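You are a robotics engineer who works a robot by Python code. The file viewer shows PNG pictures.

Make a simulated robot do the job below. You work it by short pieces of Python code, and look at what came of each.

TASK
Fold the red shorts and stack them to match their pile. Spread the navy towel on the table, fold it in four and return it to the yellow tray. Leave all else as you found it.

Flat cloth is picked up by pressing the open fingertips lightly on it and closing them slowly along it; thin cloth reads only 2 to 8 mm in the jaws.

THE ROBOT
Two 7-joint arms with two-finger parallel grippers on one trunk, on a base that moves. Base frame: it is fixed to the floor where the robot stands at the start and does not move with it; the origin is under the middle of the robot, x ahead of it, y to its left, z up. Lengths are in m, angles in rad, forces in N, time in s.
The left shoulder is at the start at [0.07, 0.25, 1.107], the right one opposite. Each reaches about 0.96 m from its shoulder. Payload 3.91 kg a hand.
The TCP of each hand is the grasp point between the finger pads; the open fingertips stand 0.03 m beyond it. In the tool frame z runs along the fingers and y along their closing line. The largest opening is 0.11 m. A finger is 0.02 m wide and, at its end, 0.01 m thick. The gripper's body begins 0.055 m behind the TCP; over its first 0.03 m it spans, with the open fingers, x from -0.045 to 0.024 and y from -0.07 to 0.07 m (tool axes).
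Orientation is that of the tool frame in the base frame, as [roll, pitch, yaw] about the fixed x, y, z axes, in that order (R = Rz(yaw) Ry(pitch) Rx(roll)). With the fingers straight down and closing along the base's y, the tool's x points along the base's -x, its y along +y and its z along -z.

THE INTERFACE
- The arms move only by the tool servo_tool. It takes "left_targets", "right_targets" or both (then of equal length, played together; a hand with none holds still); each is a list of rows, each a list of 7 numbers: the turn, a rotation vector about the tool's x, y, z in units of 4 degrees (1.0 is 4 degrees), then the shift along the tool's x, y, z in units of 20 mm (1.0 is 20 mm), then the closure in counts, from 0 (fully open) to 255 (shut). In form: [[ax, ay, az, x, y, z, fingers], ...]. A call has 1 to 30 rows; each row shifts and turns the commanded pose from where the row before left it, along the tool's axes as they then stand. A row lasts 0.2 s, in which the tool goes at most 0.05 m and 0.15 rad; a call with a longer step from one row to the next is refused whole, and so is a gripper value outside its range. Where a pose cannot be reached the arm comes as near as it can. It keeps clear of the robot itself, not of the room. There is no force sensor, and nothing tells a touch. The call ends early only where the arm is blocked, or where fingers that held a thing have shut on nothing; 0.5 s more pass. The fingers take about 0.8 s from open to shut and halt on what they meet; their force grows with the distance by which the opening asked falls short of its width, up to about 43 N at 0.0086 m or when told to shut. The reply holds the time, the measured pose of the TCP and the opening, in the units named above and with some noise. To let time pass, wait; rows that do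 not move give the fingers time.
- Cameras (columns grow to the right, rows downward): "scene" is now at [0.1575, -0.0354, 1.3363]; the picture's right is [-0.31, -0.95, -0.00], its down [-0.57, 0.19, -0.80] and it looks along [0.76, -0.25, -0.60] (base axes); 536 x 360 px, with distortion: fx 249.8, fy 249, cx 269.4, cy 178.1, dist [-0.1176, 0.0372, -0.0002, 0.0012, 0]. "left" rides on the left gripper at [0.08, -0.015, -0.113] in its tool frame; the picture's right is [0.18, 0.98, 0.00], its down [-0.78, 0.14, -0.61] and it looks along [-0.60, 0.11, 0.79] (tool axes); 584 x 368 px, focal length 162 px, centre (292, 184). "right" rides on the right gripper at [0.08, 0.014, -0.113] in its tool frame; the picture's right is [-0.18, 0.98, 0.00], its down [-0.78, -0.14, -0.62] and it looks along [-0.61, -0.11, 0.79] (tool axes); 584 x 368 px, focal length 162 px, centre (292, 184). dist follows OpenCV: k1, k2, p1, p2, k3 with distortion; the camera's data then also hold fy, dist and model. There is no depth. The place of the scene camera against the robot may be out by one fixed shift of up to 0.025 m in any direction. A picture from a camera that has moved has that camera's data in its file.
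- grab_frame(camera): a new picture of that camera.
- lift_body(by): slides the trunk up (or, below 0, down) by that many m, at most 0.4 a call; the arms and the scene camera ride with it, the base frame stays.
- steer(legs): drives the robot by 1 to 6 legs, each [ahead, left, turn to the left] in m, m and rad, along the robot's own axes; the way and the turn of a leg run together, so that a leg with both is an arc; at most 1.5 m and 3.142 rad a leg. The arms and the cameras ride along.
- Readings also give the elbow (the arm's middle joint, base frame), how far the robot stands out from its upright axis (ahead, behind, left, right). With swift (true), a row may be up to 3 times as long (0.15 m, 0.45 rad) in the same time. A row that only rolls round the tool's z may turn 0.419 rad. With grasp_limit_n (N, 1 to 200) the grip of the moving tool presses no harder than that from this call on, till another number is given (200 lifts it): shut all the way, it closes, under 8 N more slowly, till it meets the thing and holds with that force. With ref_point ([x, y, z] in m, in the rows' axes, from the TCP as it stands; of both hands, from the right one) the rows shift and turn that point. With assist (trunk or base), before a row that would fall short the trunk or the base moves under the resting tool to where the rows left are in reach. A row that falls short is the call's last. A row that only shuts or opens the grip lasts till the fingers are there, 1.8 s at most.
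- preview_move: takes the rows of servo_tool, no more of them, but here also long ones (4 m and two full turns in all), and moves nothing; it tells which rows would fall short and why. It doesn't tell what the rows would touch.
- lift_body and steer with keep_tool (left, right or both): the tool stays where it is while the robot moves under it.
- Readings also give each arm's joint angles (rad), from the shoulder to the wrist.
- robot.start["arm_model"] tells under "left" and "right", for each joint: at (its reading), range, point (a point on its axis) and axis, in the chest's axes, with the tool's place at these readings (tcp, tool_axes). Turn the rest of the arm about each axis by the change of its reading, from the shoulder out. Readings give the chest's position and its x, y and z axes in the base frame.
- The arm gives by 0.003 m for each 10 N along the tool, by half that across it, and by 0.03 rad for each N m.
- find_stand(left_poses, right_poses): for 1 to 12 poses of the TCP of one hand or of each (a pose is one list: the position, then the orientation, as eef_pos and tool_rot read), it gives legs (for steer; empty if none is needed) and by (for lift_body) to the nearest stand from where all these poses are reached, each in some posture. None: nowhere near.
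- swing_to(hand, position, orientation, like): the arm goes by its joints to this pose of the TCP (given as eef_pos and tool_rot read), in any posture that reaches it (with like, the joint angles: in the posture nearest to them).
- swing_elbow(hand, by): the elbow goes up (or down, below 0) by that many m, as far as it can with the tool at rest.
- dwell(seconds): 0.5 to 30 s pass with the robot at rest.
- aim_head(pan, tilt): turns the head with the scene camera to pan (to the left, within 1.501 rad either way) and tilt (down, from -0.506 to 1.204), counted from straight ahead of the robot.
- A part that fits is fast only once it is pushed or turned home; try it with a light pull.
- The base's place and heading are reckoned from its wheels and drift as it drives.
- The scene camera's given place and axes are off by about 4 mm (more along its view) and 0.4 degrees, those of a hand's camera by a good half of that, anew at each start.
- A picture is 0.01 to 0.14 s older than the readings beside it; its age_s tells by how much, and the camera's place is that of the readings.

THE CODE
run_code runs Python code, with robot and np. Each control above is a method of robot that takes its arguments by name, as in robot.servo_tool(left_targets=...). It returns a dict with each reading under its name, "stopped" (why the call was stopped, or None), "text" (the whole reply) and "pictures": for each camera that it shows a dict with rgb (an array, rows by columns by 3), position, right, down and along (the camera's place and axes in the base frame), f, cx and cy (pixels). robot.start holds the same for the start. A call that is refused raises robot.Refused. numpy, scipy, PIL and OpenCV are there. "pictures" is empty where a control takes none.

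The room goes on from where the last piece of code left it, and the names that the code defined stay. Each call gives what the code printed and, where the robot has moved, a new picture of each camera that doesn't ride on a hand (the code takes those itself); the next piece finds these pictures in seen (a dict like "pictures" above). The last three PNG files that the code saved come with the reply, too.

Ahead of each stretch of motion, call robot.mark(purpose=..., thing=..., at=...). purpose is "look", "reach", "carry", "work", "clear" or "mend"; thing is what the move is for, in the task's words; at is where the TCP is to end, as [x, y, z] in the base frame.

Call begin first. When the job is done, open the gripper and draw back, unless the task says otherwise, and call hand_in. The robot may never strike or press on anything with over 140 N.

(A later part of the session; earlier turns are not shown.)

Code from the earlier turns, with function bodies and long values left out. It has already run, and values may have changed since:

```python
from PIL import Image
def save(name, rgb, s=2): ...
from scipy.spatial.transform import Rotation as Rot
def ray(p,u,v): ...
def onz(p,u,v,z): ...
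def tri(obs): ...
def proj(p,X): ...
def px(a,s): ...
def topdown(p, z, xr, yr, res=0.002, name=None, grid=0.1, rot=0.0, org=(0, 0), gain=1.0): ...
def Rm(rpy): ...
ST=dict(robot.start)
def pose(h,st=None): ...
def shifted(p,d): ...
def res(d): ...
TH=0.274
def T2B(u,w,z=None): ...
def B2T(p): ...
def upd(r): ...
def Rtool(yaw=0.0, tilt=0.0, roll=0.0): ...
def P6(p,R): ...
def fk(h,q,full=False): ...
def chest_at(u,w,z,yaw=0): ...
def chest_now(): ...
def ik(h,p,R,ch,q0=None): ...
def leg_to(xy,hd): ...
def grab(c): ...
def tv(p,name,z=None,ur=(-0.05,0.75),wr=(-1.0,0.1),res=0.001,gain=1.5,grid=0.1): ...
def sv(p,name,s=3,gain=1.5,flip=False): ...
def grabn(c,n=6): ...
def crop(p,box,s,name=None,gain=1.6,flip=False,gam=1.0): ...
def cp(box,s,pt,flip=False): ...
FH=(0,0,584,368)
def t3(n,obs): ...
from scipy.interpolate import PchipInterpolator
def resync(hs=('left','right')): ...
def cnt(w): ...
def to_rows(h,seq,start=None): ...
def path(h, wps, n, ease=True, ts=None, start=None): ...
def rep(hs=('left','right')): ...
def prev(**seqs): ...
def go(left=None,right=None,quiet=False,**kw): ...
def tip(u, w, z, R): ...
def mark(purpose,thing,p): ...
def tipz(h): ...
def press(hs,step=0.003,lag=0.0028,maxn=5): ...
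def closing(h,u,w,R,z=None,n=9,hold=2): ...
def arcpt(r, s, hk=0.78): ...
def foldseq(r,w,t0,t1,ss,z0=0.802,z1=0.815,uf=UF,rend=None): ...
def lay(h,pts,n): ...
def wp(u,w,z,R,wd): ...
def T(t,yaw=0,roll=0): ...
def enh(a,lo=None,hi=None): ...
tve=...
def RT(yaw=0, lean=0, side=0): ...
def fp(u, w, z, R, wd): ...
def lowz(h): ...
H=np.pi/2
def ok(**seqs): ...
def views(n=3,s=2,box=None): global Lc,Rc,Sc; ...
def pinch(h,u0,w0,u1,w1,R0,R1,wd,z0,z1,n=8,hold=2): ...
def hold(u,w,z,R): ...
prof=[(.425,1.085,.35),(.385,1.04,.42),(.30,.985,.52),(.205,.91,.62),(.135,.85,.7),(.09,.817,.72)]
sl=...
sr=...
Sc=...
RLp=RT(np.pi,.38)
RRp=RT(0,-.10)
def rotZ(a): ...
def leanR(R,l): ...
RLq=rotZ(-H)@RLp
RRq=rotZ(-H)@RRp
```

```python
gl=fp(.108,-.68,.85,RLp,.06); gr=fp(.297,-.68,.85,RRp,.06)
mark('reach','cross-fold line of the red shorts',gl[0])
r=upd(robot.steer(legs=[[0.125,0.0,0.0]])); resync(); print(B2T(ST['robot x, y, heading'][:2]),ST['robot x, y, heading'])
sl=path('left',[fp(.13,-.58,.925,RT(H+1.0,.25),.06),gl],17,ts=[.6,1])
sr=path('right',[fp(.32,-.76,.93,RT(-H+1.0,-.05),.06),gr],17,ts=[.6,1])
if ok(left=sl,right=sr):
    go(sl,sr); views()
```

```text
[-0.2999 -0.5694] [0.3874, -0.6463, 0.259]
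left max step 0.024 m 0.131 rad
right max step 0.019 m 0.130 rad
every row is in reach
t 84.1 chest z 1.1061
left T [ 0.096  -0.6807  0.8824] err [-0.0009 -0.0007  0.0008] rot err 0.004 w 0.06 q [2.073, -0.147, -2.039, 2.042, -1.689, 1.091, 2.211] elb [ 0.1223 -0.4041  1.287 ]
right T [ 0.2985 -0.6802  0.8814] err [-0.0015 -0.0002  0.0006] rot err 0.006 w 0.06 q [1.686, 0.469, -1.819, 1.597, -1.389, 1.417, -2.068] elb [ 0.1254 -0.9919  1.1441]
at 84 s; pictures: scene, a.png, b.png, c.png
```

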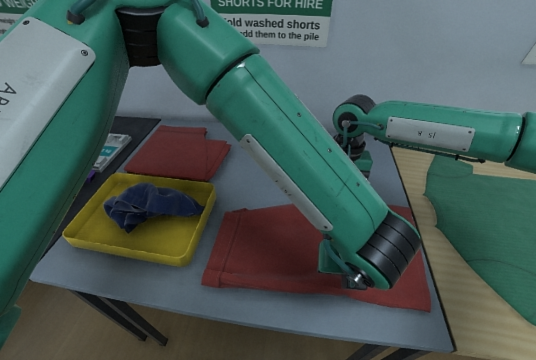

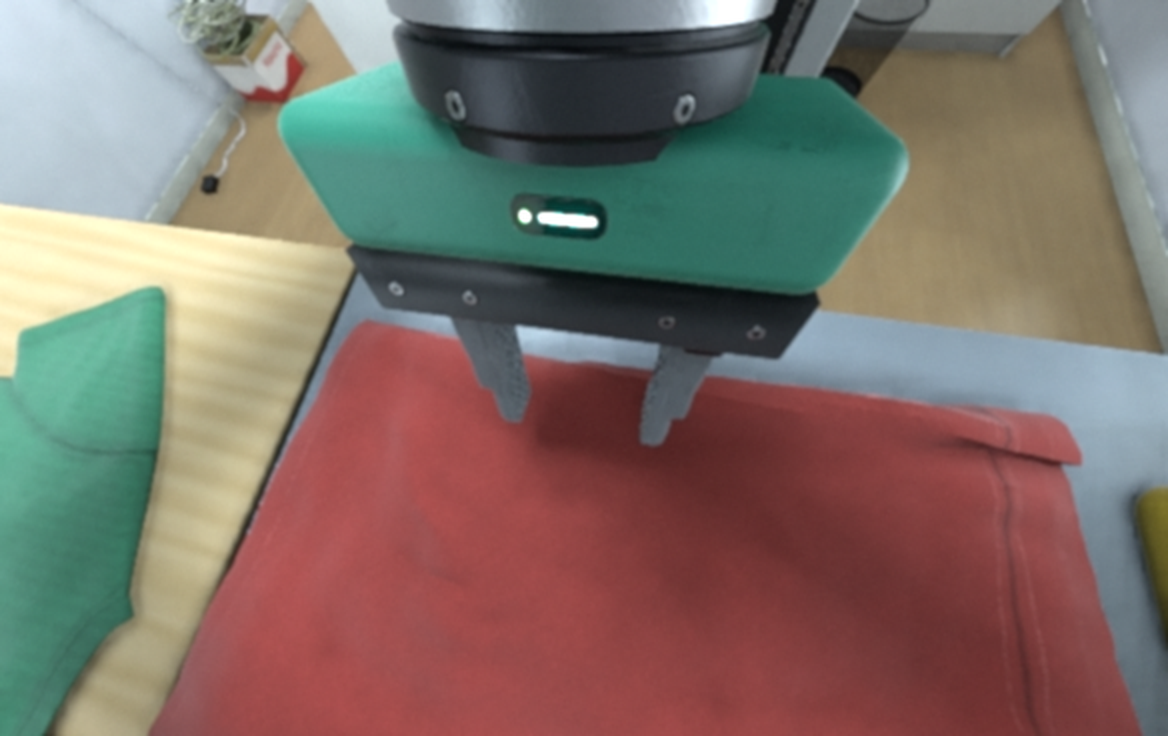

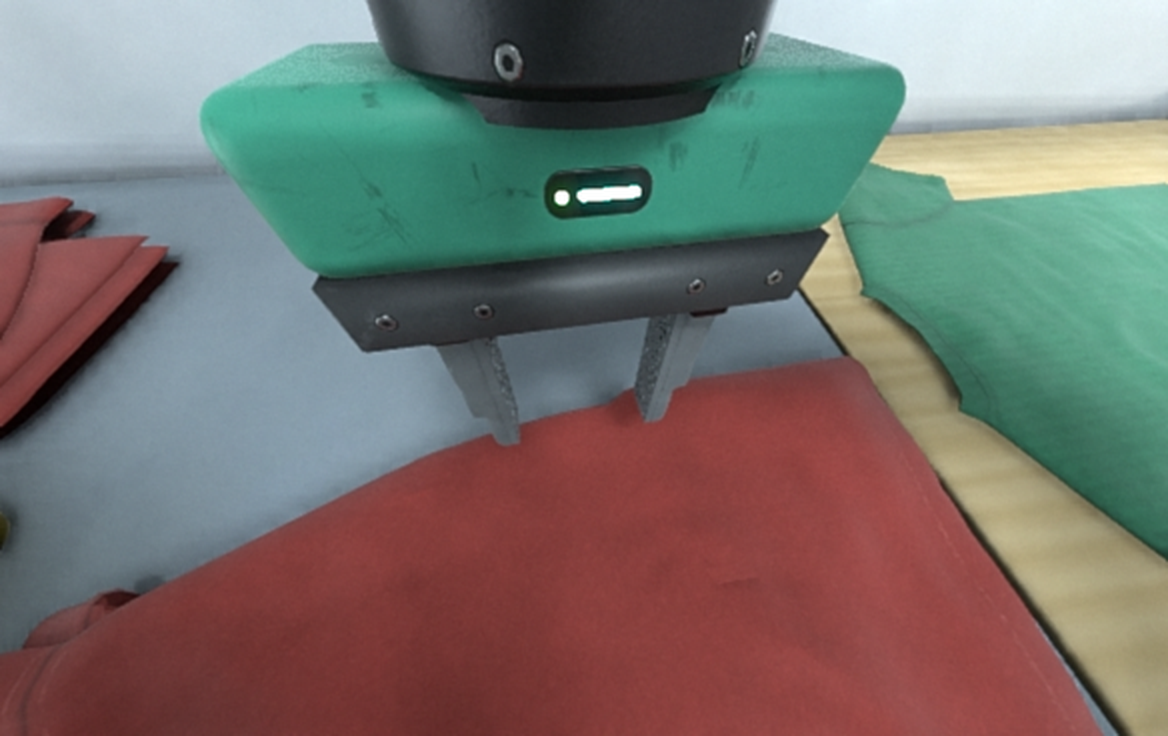

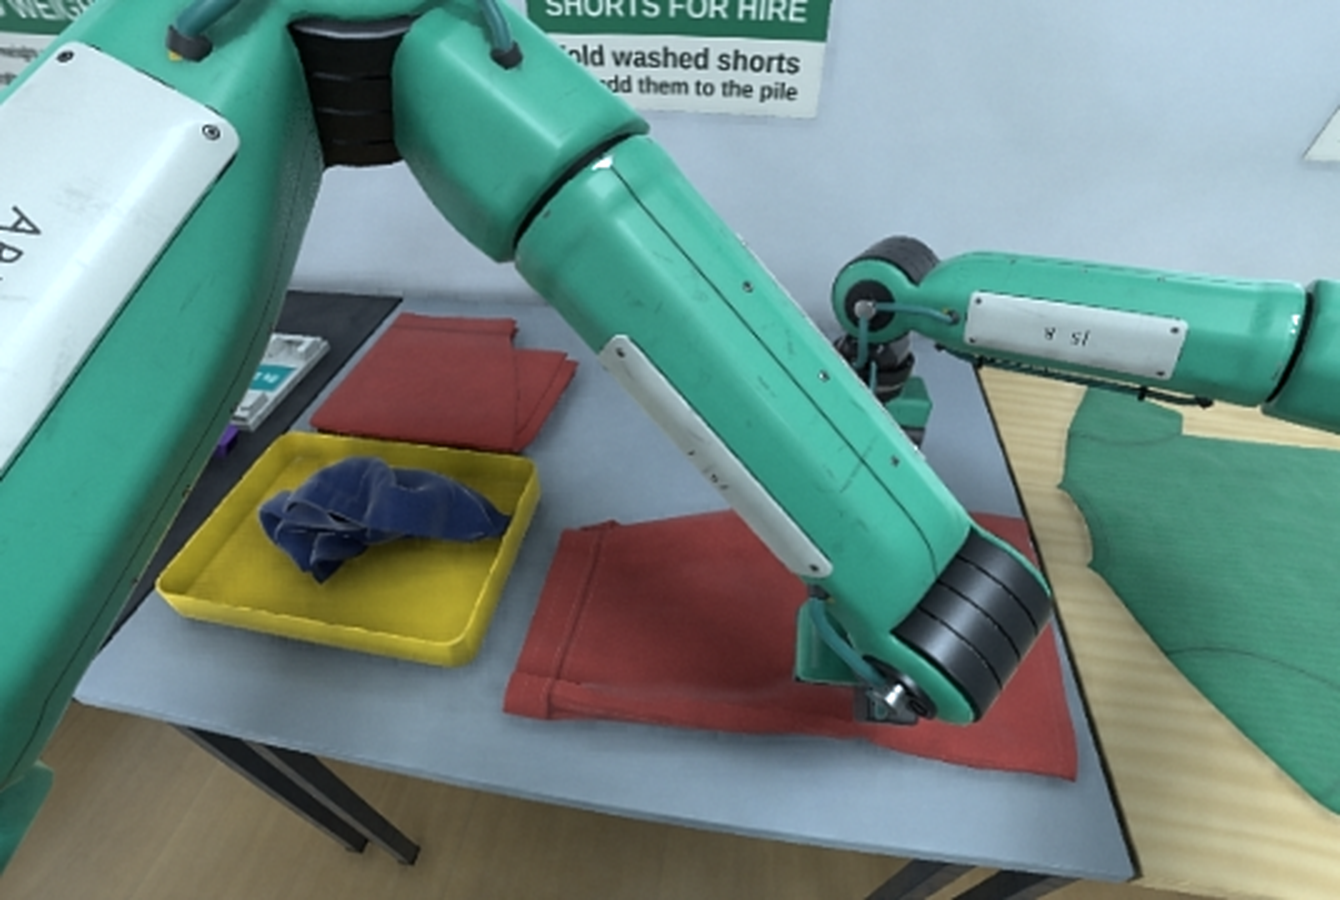

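```python
Lc=grabn('left',8); Rc=grabn('right',8)
tve(Lc,'a.png',0.805,(0.0,0.4),(-0.94,-0.34),0.0005,gain=1.7)
tve(Rc,'b.png',0.803,(0.15,0.42),(-0.94,-0.34),0.0005,gain=1.9)
Image.fromarray(np.hstack([crop(Lc,(0,90,130,200),6,None,1.7,True,0.8),crop(Rc,(454,0,584,110),6,None,1.9,True,0.8)])).save('c.png')
```

```text
at 84 s; pictures: a.png, b.png, c.png
```

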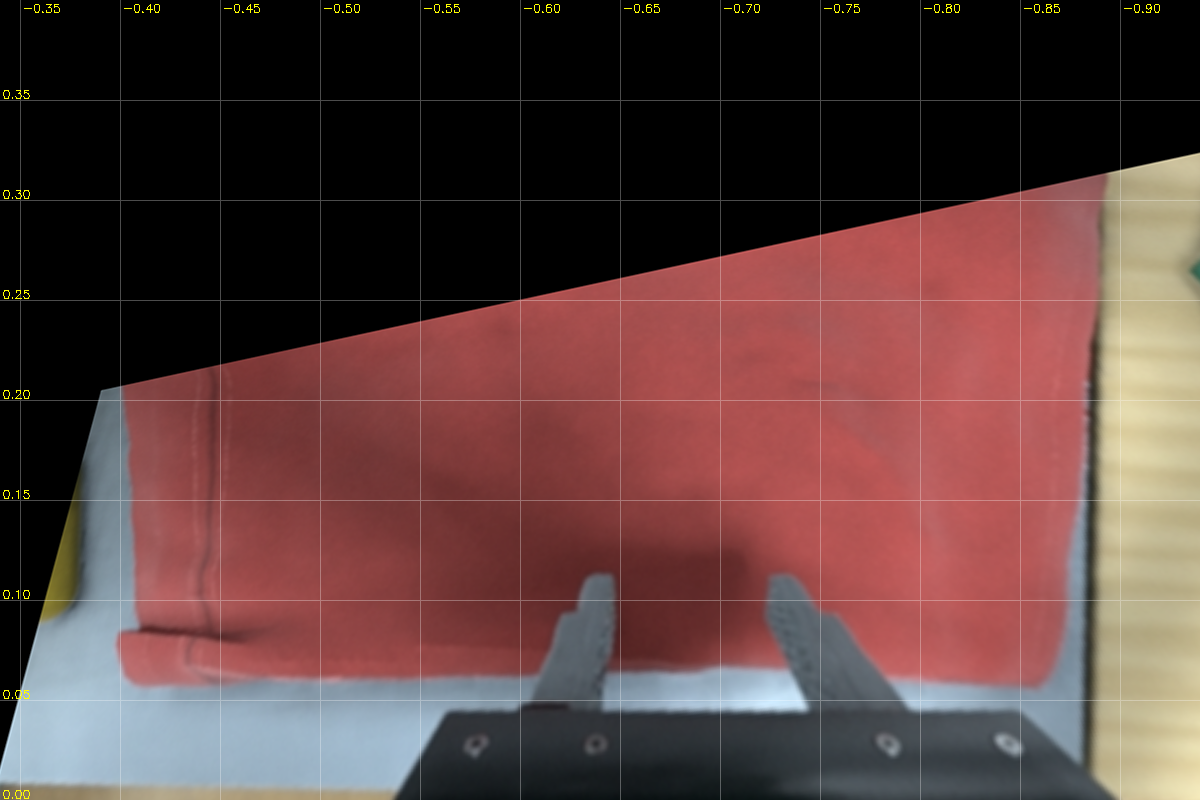

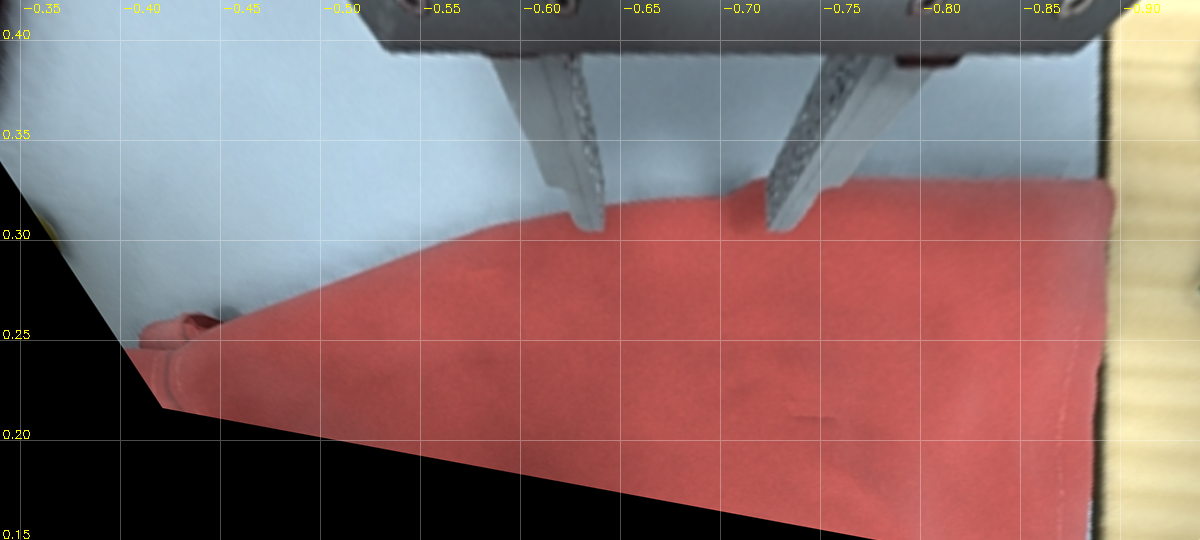

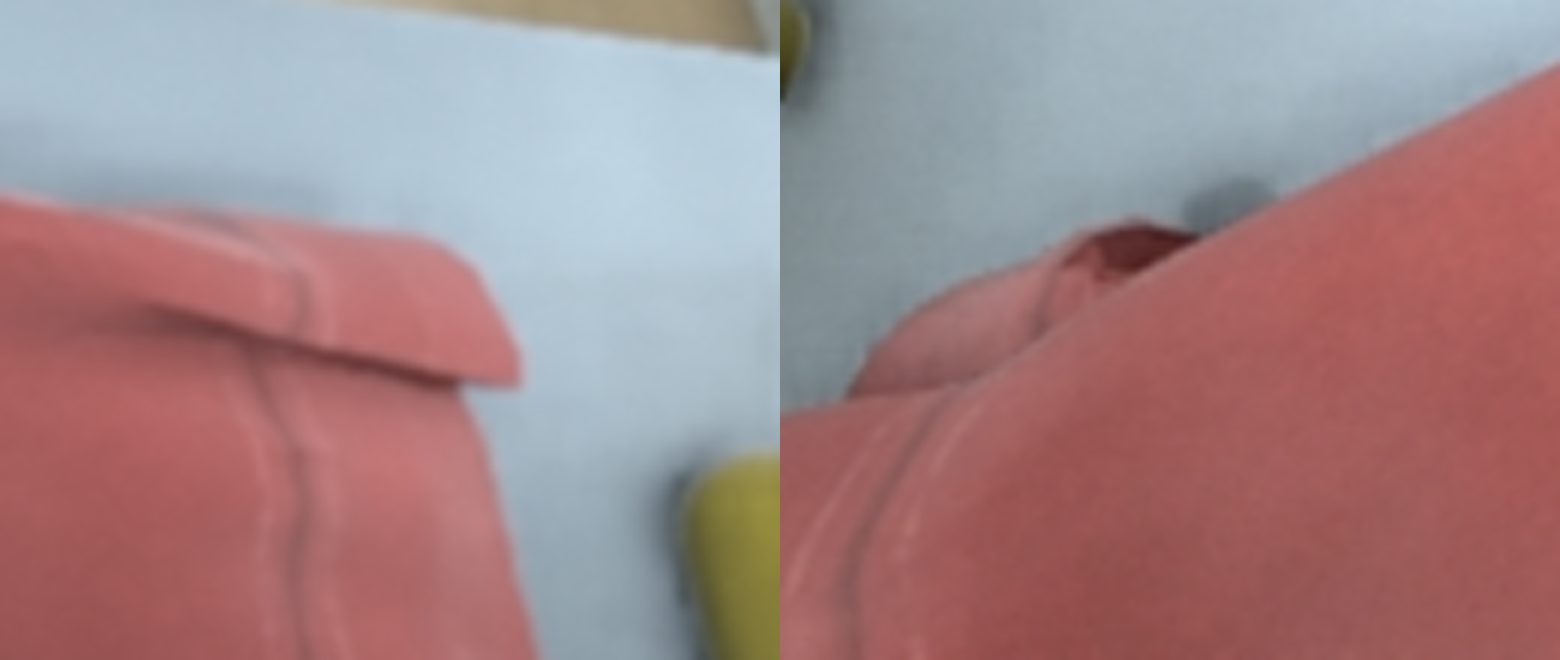

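```python
sl=path('left',[fp(.099,-.679,.803,RLp,.07)],5); sr=path('right',[fp(.289,-.679,.803,RRp,.07)],5)
sl+=[fp(.099,-.679,.7985,RLp,.07)]+pinch('left',.099,-.679,.099,-.679,RLp,RLp,.07,.7975,.7975,n=10)
sr+=[fp(.289,-.679,.798,RRp,.07)]+pinch('right',.289,-.679,.289,-.679,RRp,RRp,.07,.7965,.7965,n=10)
if ok(left=sl,right=sr):
    mark('reach','cross-fold line of the red shorts',sl[-1][0])
    go(sl,sr); print(lowz('left'),lowz('right')); views()
```

```text
left max step 0.012 m 0.000 rad
right max step 0.012 m 0.000 rad
every row is in reach
t 88.4 chest z 1.1063
left T [ 0.0868 -0.6793  0.8338] err [-0.0011 -0.0003  0.0047] rot err 0.010 w 0.0085 q [1.943, -0.182, -2.087, 2.03, -1.82, 1.131, 2.293] elb [ 0.1401 -0.4176  1.239 ]
right T [ 0.2901 -0.679   0.831 ] err [-0.0019 -0.      0.0037] rot err 0.008 w 0.0076 q [1.614, 0.464, -1.848, 1.602, -1.457, 1.353, -2.047] elb [ 0.128  -0.9897  1.1168]
0.802165016640426 0.8001863199652618
at 88 s; pictures: scene, a.png, b.png, c.png
```

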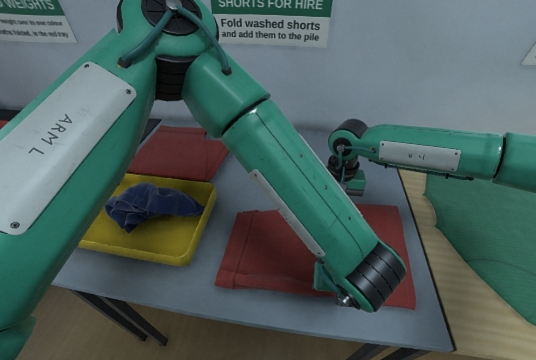

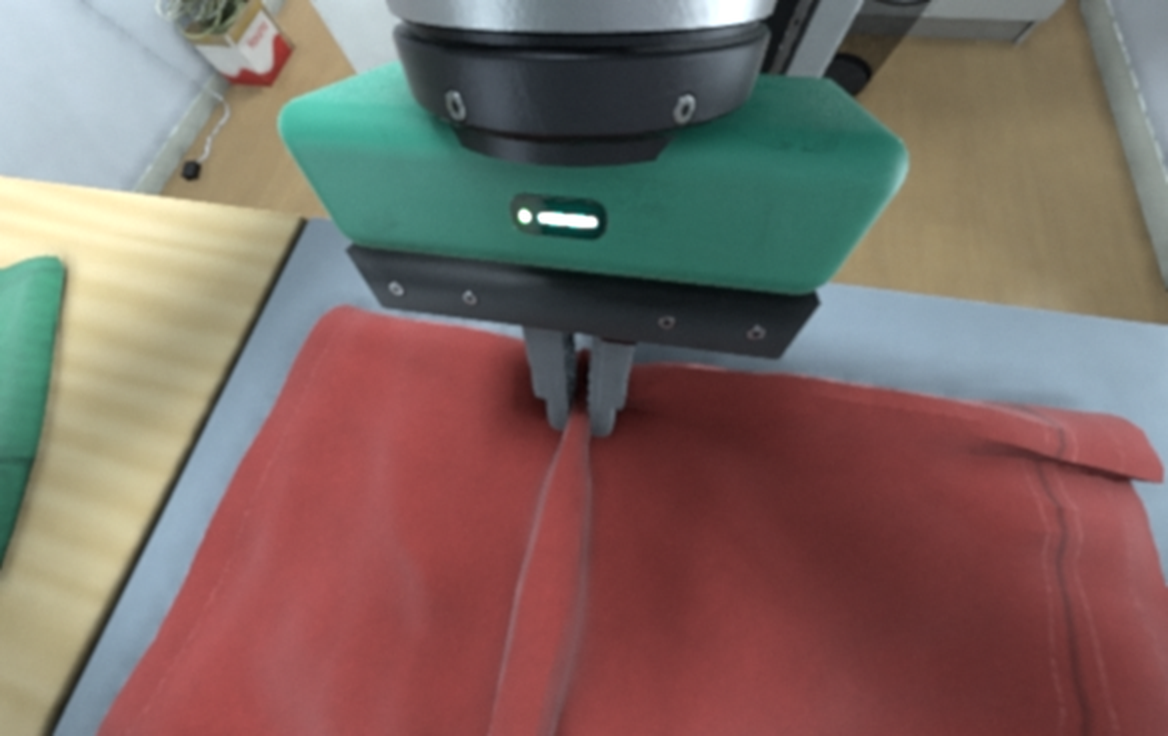

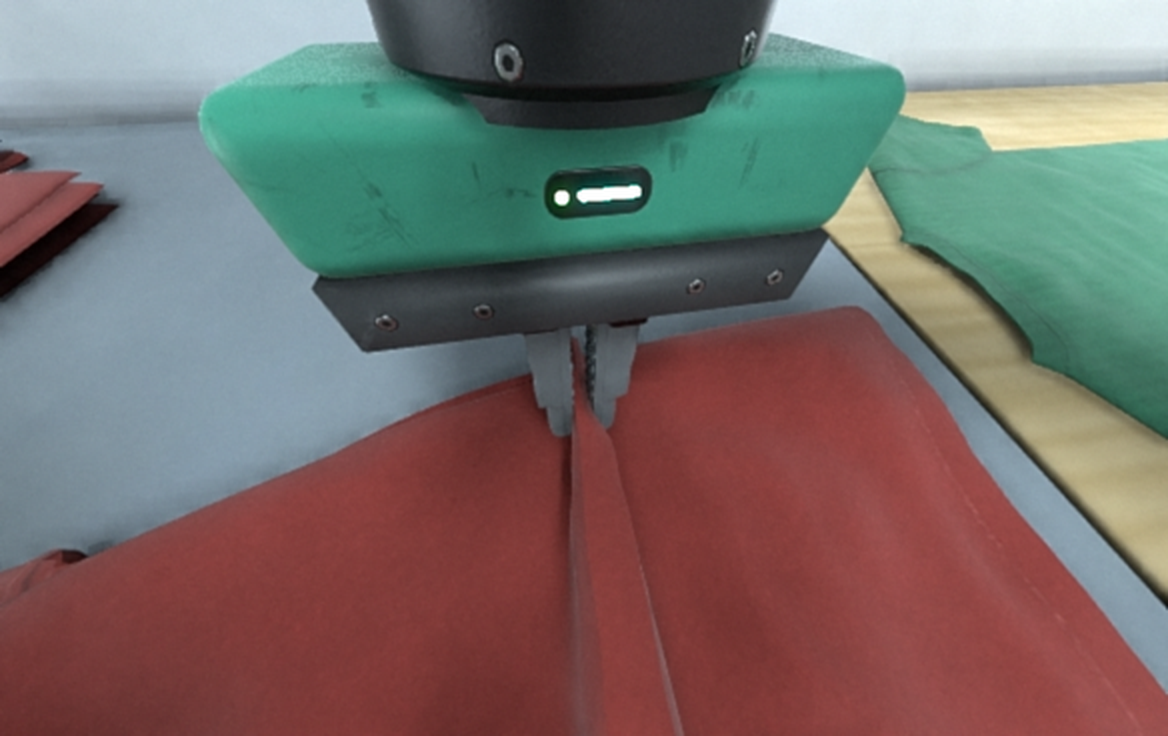

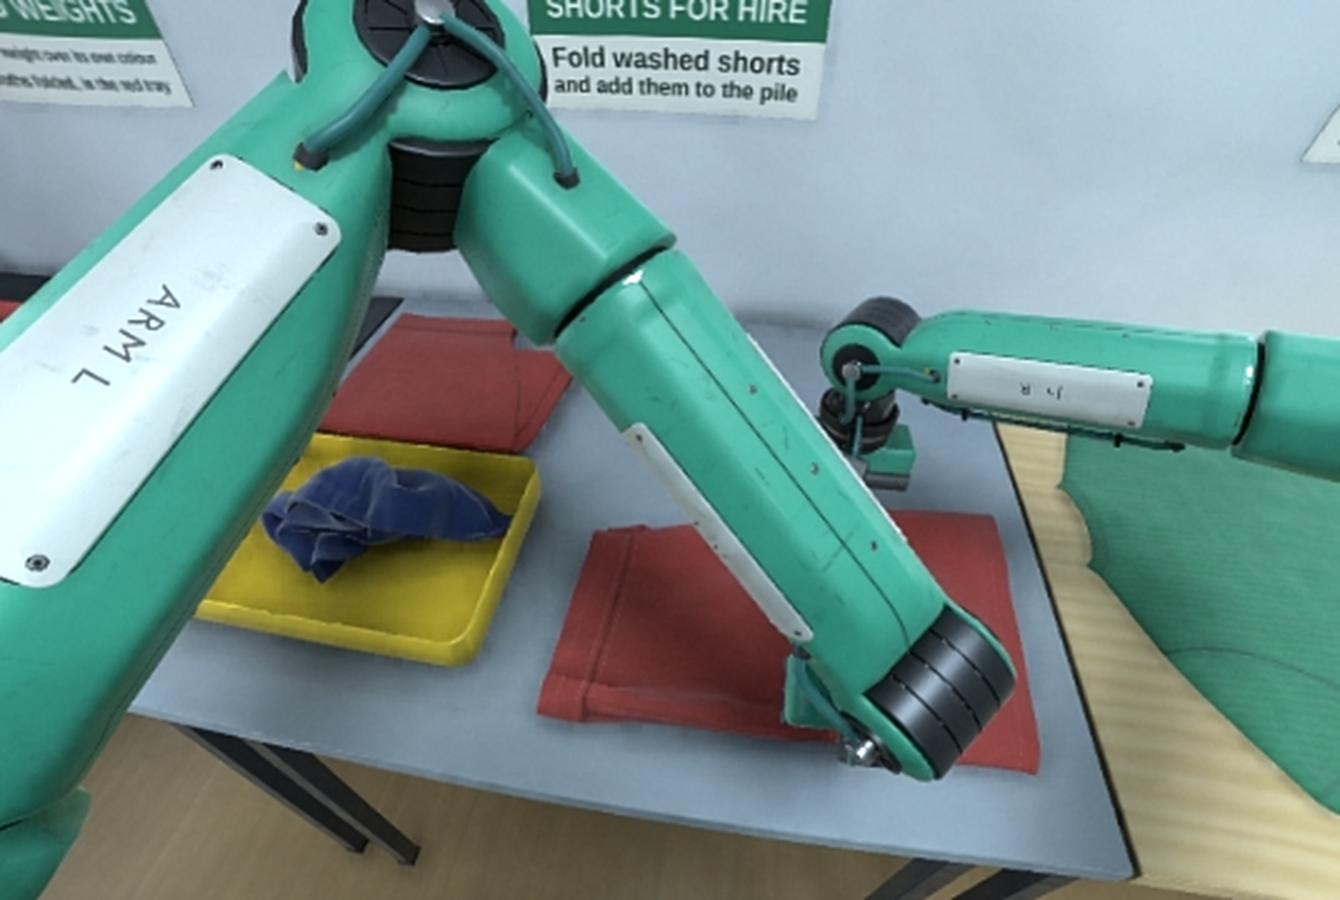

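```python
def pair(cu,cw,z,yaw,lean=0.0,half=0.098):
    # both hands on the fold line: centre, yaw from the pick (negative = clockwise), lean about the table's w
    d=np.array([np.cos(yaw),np.sin(yaw)])*half
    return hold(cu-d[0],cw-d[1],z,leanR(rotZ(yaw)@RLp,lean)),hold(cu+d[0],cw+d[1],z,leanR(rotZ(yaw)@RRp,lean))
def pairpath(wps,n,ts=None,ease=True):
    W=np.array(wps,float)
    if ts is None:
        d=np.linalg.norm(np.diff(W,axis=0)*[1,1,1,.25,.25,1],axis=1); ts=np.r_[0,np.cumsum(d)]/d.sum()
    s=np.arange(1,n+1)/n
    if ease: s=0.45*s+0.55*(0.5-0.5*np.cos(np.pi*s))
    X=PchipInterpolator(ts,W)(np.clip(s,0,1)); P=[pair(*x) for x in X]
    return [p[0] for p in P],[p[1] for p in P]
sl,sr=pairpath([(.194,-.679,.799,0,0,.095),(.20,-.679,.87,0,0,.098),(.22,-.675,.96,-.1,0,.099)],9)
if ok(left=sl,right=sr):
    mark('carry','red shorts',sl[-1][0])
    go(sl,sr); views()
```

```text
left max step 0.024 m 0.027 rad
right max step 0.024 m 0.027 rad
every row is in reach
t 90.6 chest z 1.1068
left T [ 0.1106 -0.6641  0.9923] err [ 0.0002 -0.0001  0.0007] rot err 0.006 w 0.0081 q [2.152, 0.049, -1.838, 2.068, -1.532, 1.227, 1.915] elb [ 0.1117 -0.3274  1.3231]
right T [ 0.3185 -0.6855  0.9904] err [-0.003  -0.0003 -0.0004] rot err 0.004 w 0.0069 q [1.81, 0.463, -1.728, 1.51, -1.267, 1.581, -2.037] elb [ 0.1187 -0.989   1.1911]
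at 91 s; pictures: scene, a.png, b.png, c.png
```

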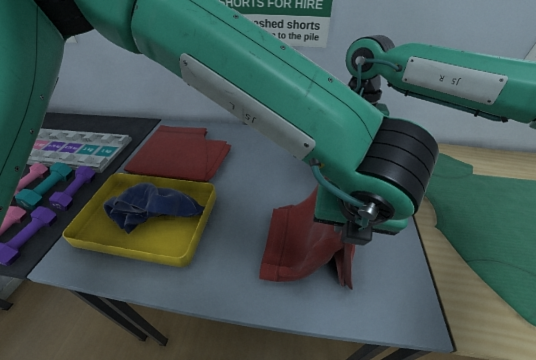

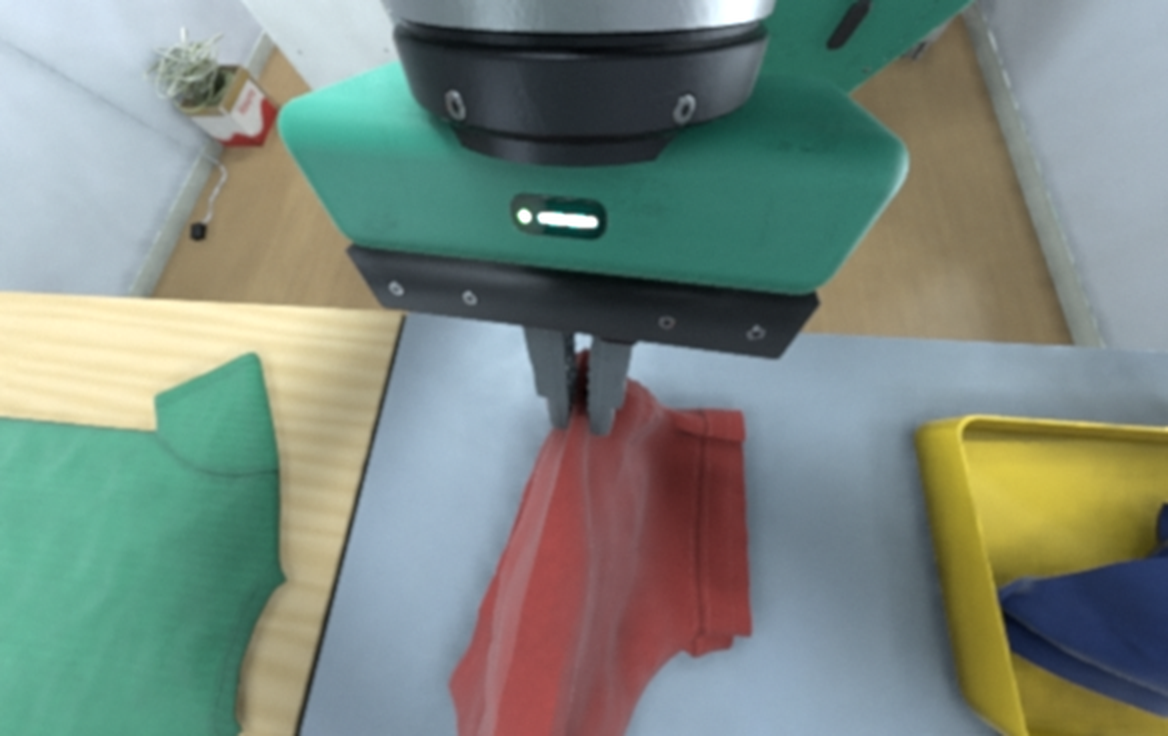

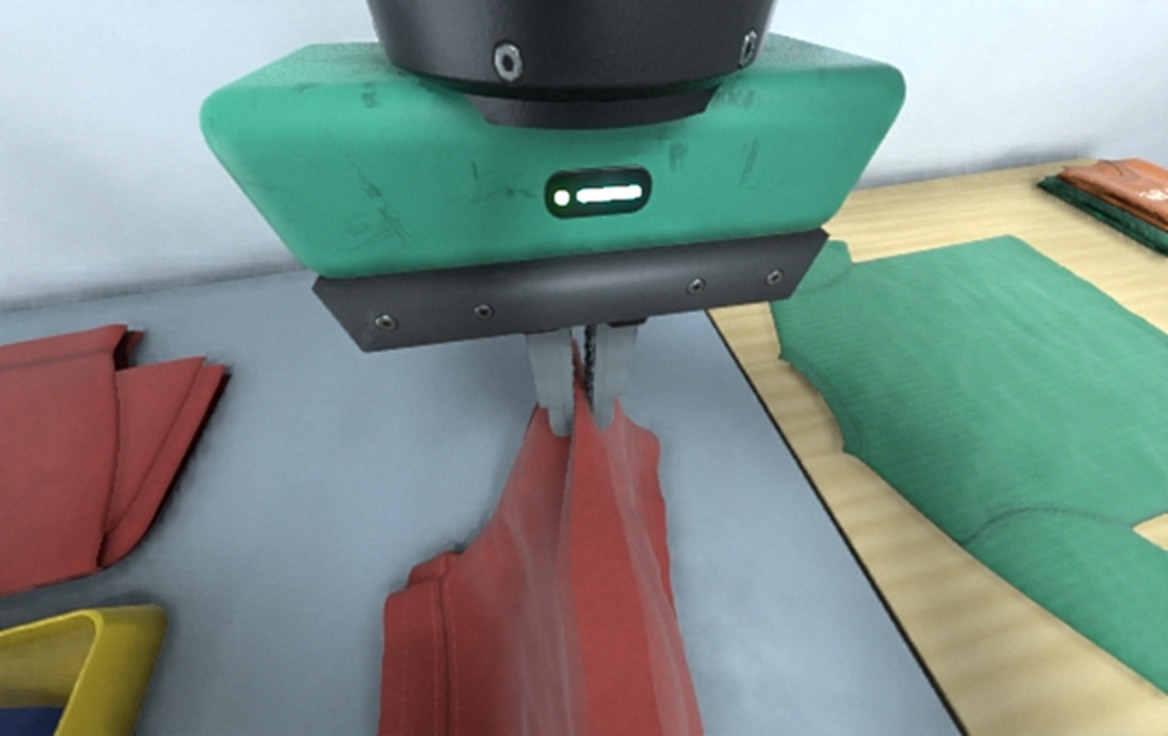

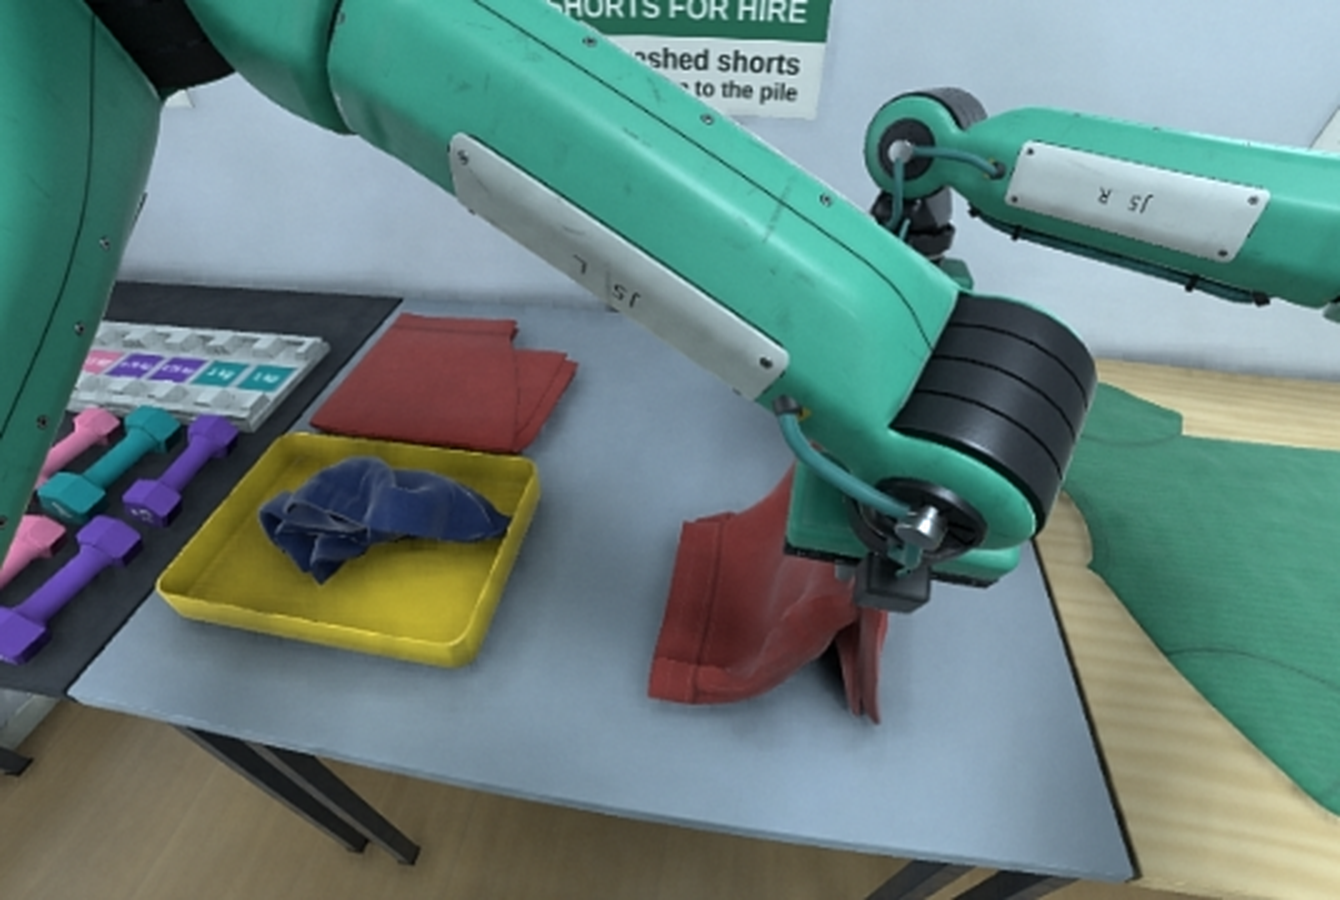

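```python
sl,sr=pairpath([(.22,-.675,.96,-.1,0,.099),(.29,-.66,1.06,-.45,0.03,.099),(.38,-.61,1.11,-1.05,.15,.099),(.45,-.55,1.12,-H,.3,.099)],21)
if ok(left=sl,right=sr):
    mark('carry','red shorts',sl[-1][0])
    go(sl,sr)
    mark('carry','red shorts',T2B(.50,-.085,1.15))
    lg=leg_to(T2B(-.245,-.205),TH); print(lg)
    r=upd(robot.steer(legs=[lg])); resync(); print(B2T(ST['robot x, y, heading'][:2]),ST['robot x, y, heading']); rep()
    views()
```

```text
left max step 0.030 m 0.106 rad
right max step 0.019 m 0.106 rad
every row is in reach
t 95.9 chest z 1.1059
left T [ 0.4396 -0.4424  1.1539] err [-0.0022 -0.0025  0.0008] rot err 0.010 w 0.0079 q [1.927, 0.543, -1.587, 1.257, -1.243, 1.34, -0.867] elb [ 0.1086 -0.1384  1.2289]
right T [ 0.4394 -0.6469  1.1534] err [-0.0017  0.0051  0.001 ] rot err 0.009 w 0.0068 q [2.044, 0.281, -1.778, 1.129, -1.274, 1.417, -0.78] elb [ 0.112  -0.9206  1.2801]
[0.05212360560339212, 0.36480870135475385, 0.015000000000000013]
[-0.2444 -0.2146] [0.3448, -0.2897, 0.262]
left T [ 0.4948 -0.0798  1.1536] err [0. 0. 0.] rot err 0.000 w 0.0079 q [1.927, 0.543, -1.588, 1.257, -1.244, 1.34, -0.867] elb [0.162  0.2213 1.2287]
right T [ 0.4957 -0.2841  1.1532] err [0. 0. 0.] rot err 0.000 w 0.0068 q [2.044, 0.283, -1.778, 1.131, -1.274, 1.415, -0.78] elb [ 0.1705 -0.5612  1.28  ]
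at 100 s; pictures: scene, a.png, b.png, c.png
```

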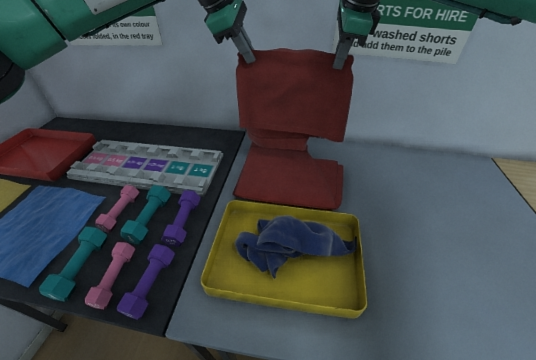

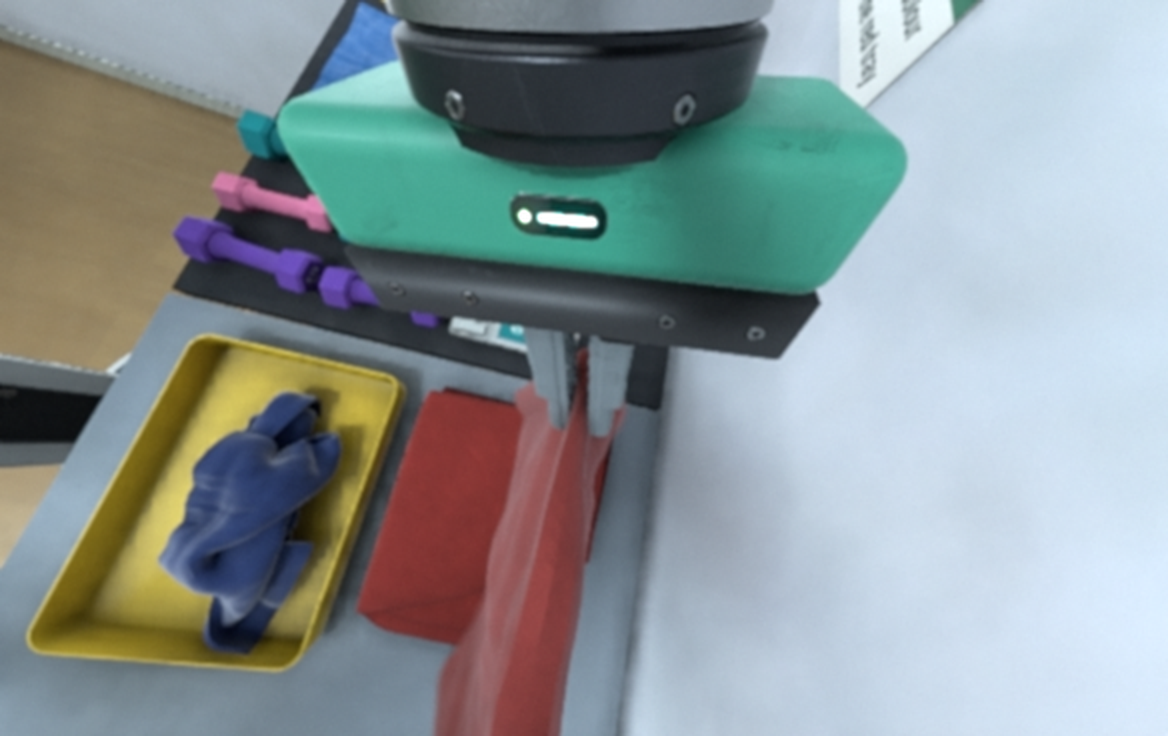

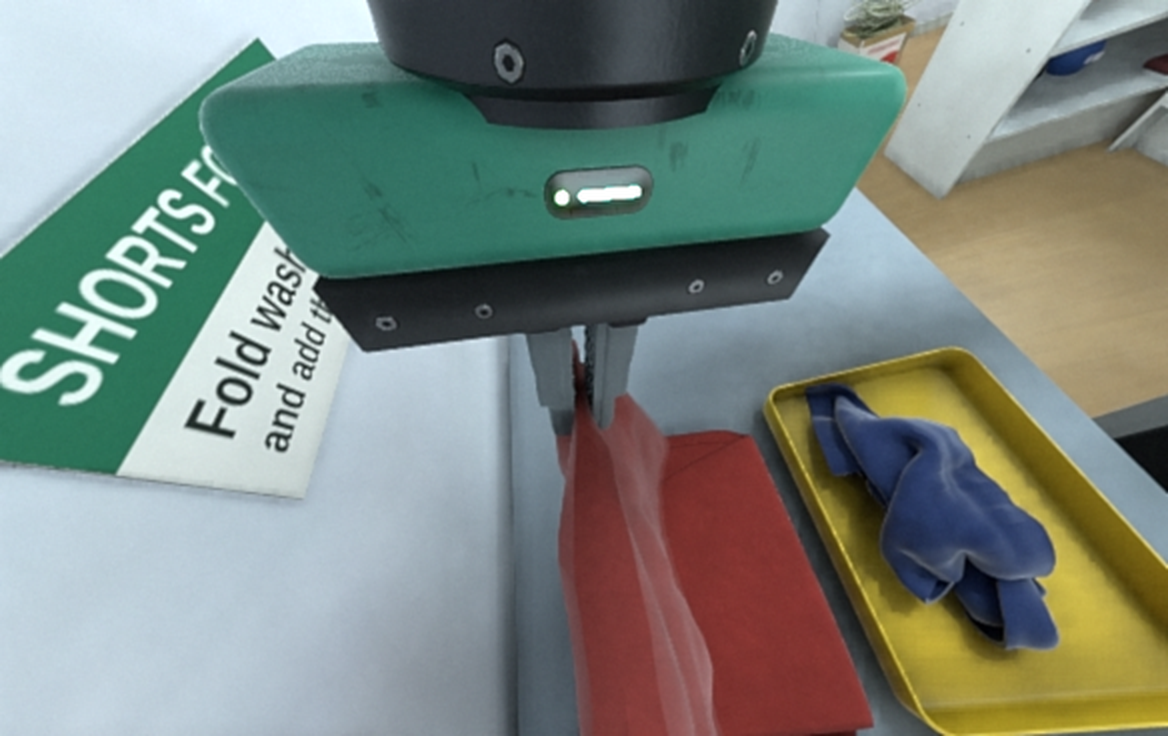

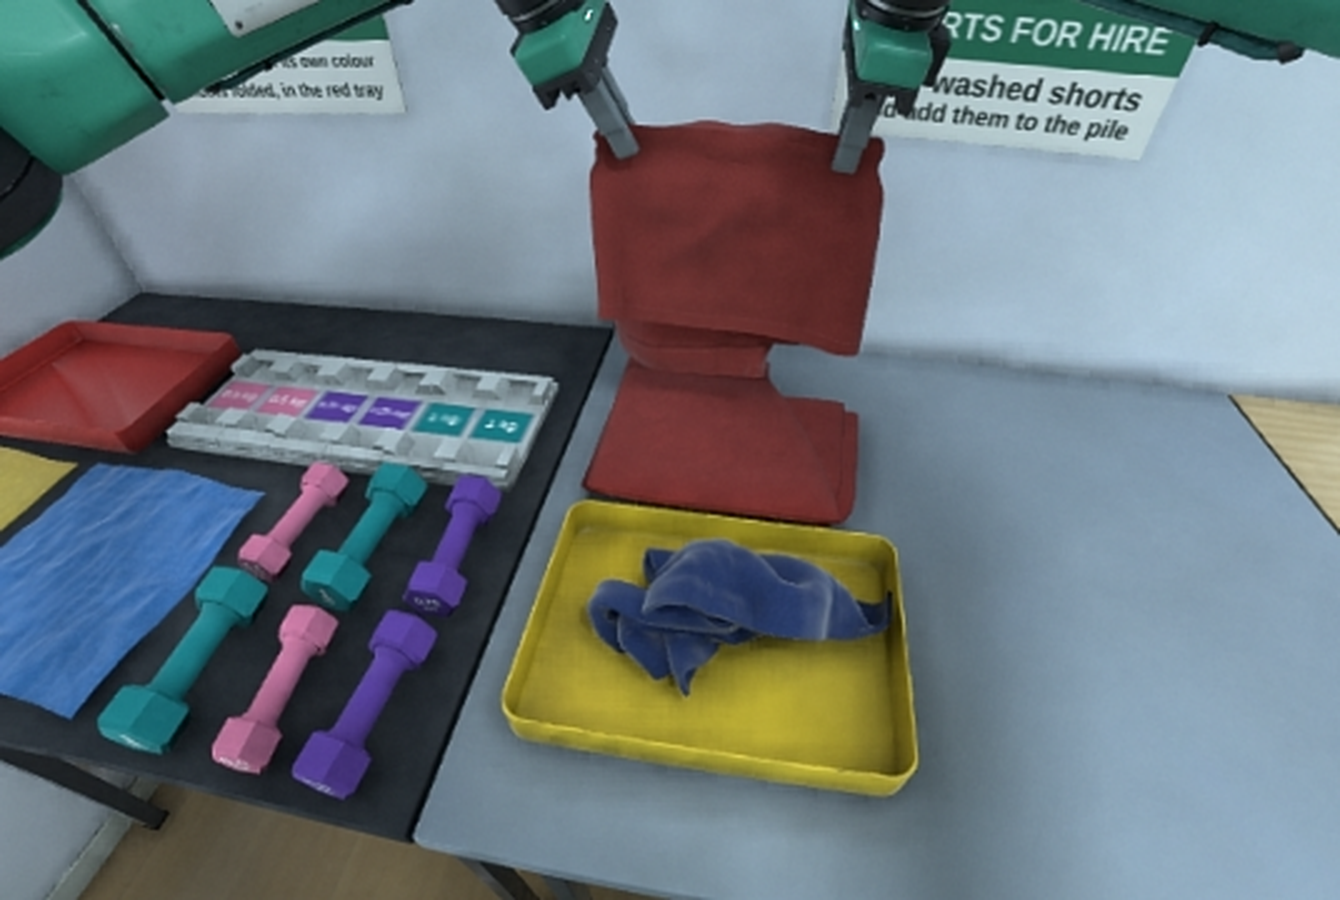

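```python
Lc=grabn('left',8); Rc=grabn('right',8); Sc=grabn('scene',8); TW=dict(L=Lc,R=Rc,S=Sc)
def onu(p,x,y,u):
    o,d=ray(p,x,y); n=np.array([np.cos(TH),np.sin(TH),0]); t=(u-B2T(o)[0])/(d@n); return B2T(o+t*d)
for n,pt in [('top L',(597,135)),('top R',(884,141)),('hem L',(601,320)),('hem R',(858,354)),('waist L',(632,362)),('waist R',(766,377)),('tipL',(625,156)),('tipR',(844,172))]:
    print(n,onu(Sc,*px(pt,2.5),0.50),onu(Sc,*px(pt,2.5),0.53))
t3('pile near-left',[(Sc,*px((585,484),2.5)),(Lc,*cp(FH,2,(430,391),True)),(Rc,*cp(FH,2,(873,724),True))])
t3('pile near-right',[(Sc,*px((838,522),2.5)),(Lc,*cp(FH,2,(359,609),True)),(Rc,*cp(FH,2,(752,434),True))])
tve(Sc,'a.png',0.825,(0.0,0.7),(-0.5,0.1),0.0007,gain=1.8)
tve(Lc,'b.png',0.825,(0.0,0.7),(-0.5,0.1),0.0007,gain=1.6)
tve(Rc,'c.png',0.825,(0.0,0.7),(-0.5,0.1),0.0007,gain=1.6);
```

```text
top L [ 0.5    -0.0654  1.137 ] [ 0.53   -0.0576  1.128 ]
top R [ 0.5    -0.3177  1.1442] [ 0.53   -0.323   1.1356]
hem L [ 0.5    -0.0544  0.9397] [ 0.53   -0.046   0.9205]
hem R [ 0.5    -0.3363  0.9219] [ 0.53   -0.3426  0.9018]
waist L [ 0.5    -0.0868  0.8858] [ 0.53   -0.08    0.8638]
waist R [ 0.5    -0.2408  0.8803] [ 0.53   -0.2421  0.858 ]
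tipL [ 0.5    -0.0903  1.1189] [ 0.53   -0.0838  1.109 ]
tipR [ 0.5    -0.2882  1.115 ] [ 0.53   -0.292   1.1049]
pile near-left [ 0.3584 -0.063   0.8273] [0.0027, 0.0055, 0.0041]
pile near-right [ 0.3496 -0.3252  0.817 ] [0.0002, 0.0007, 0.0009]
at 100 s; pictures: a.png, b.png, c.png
```

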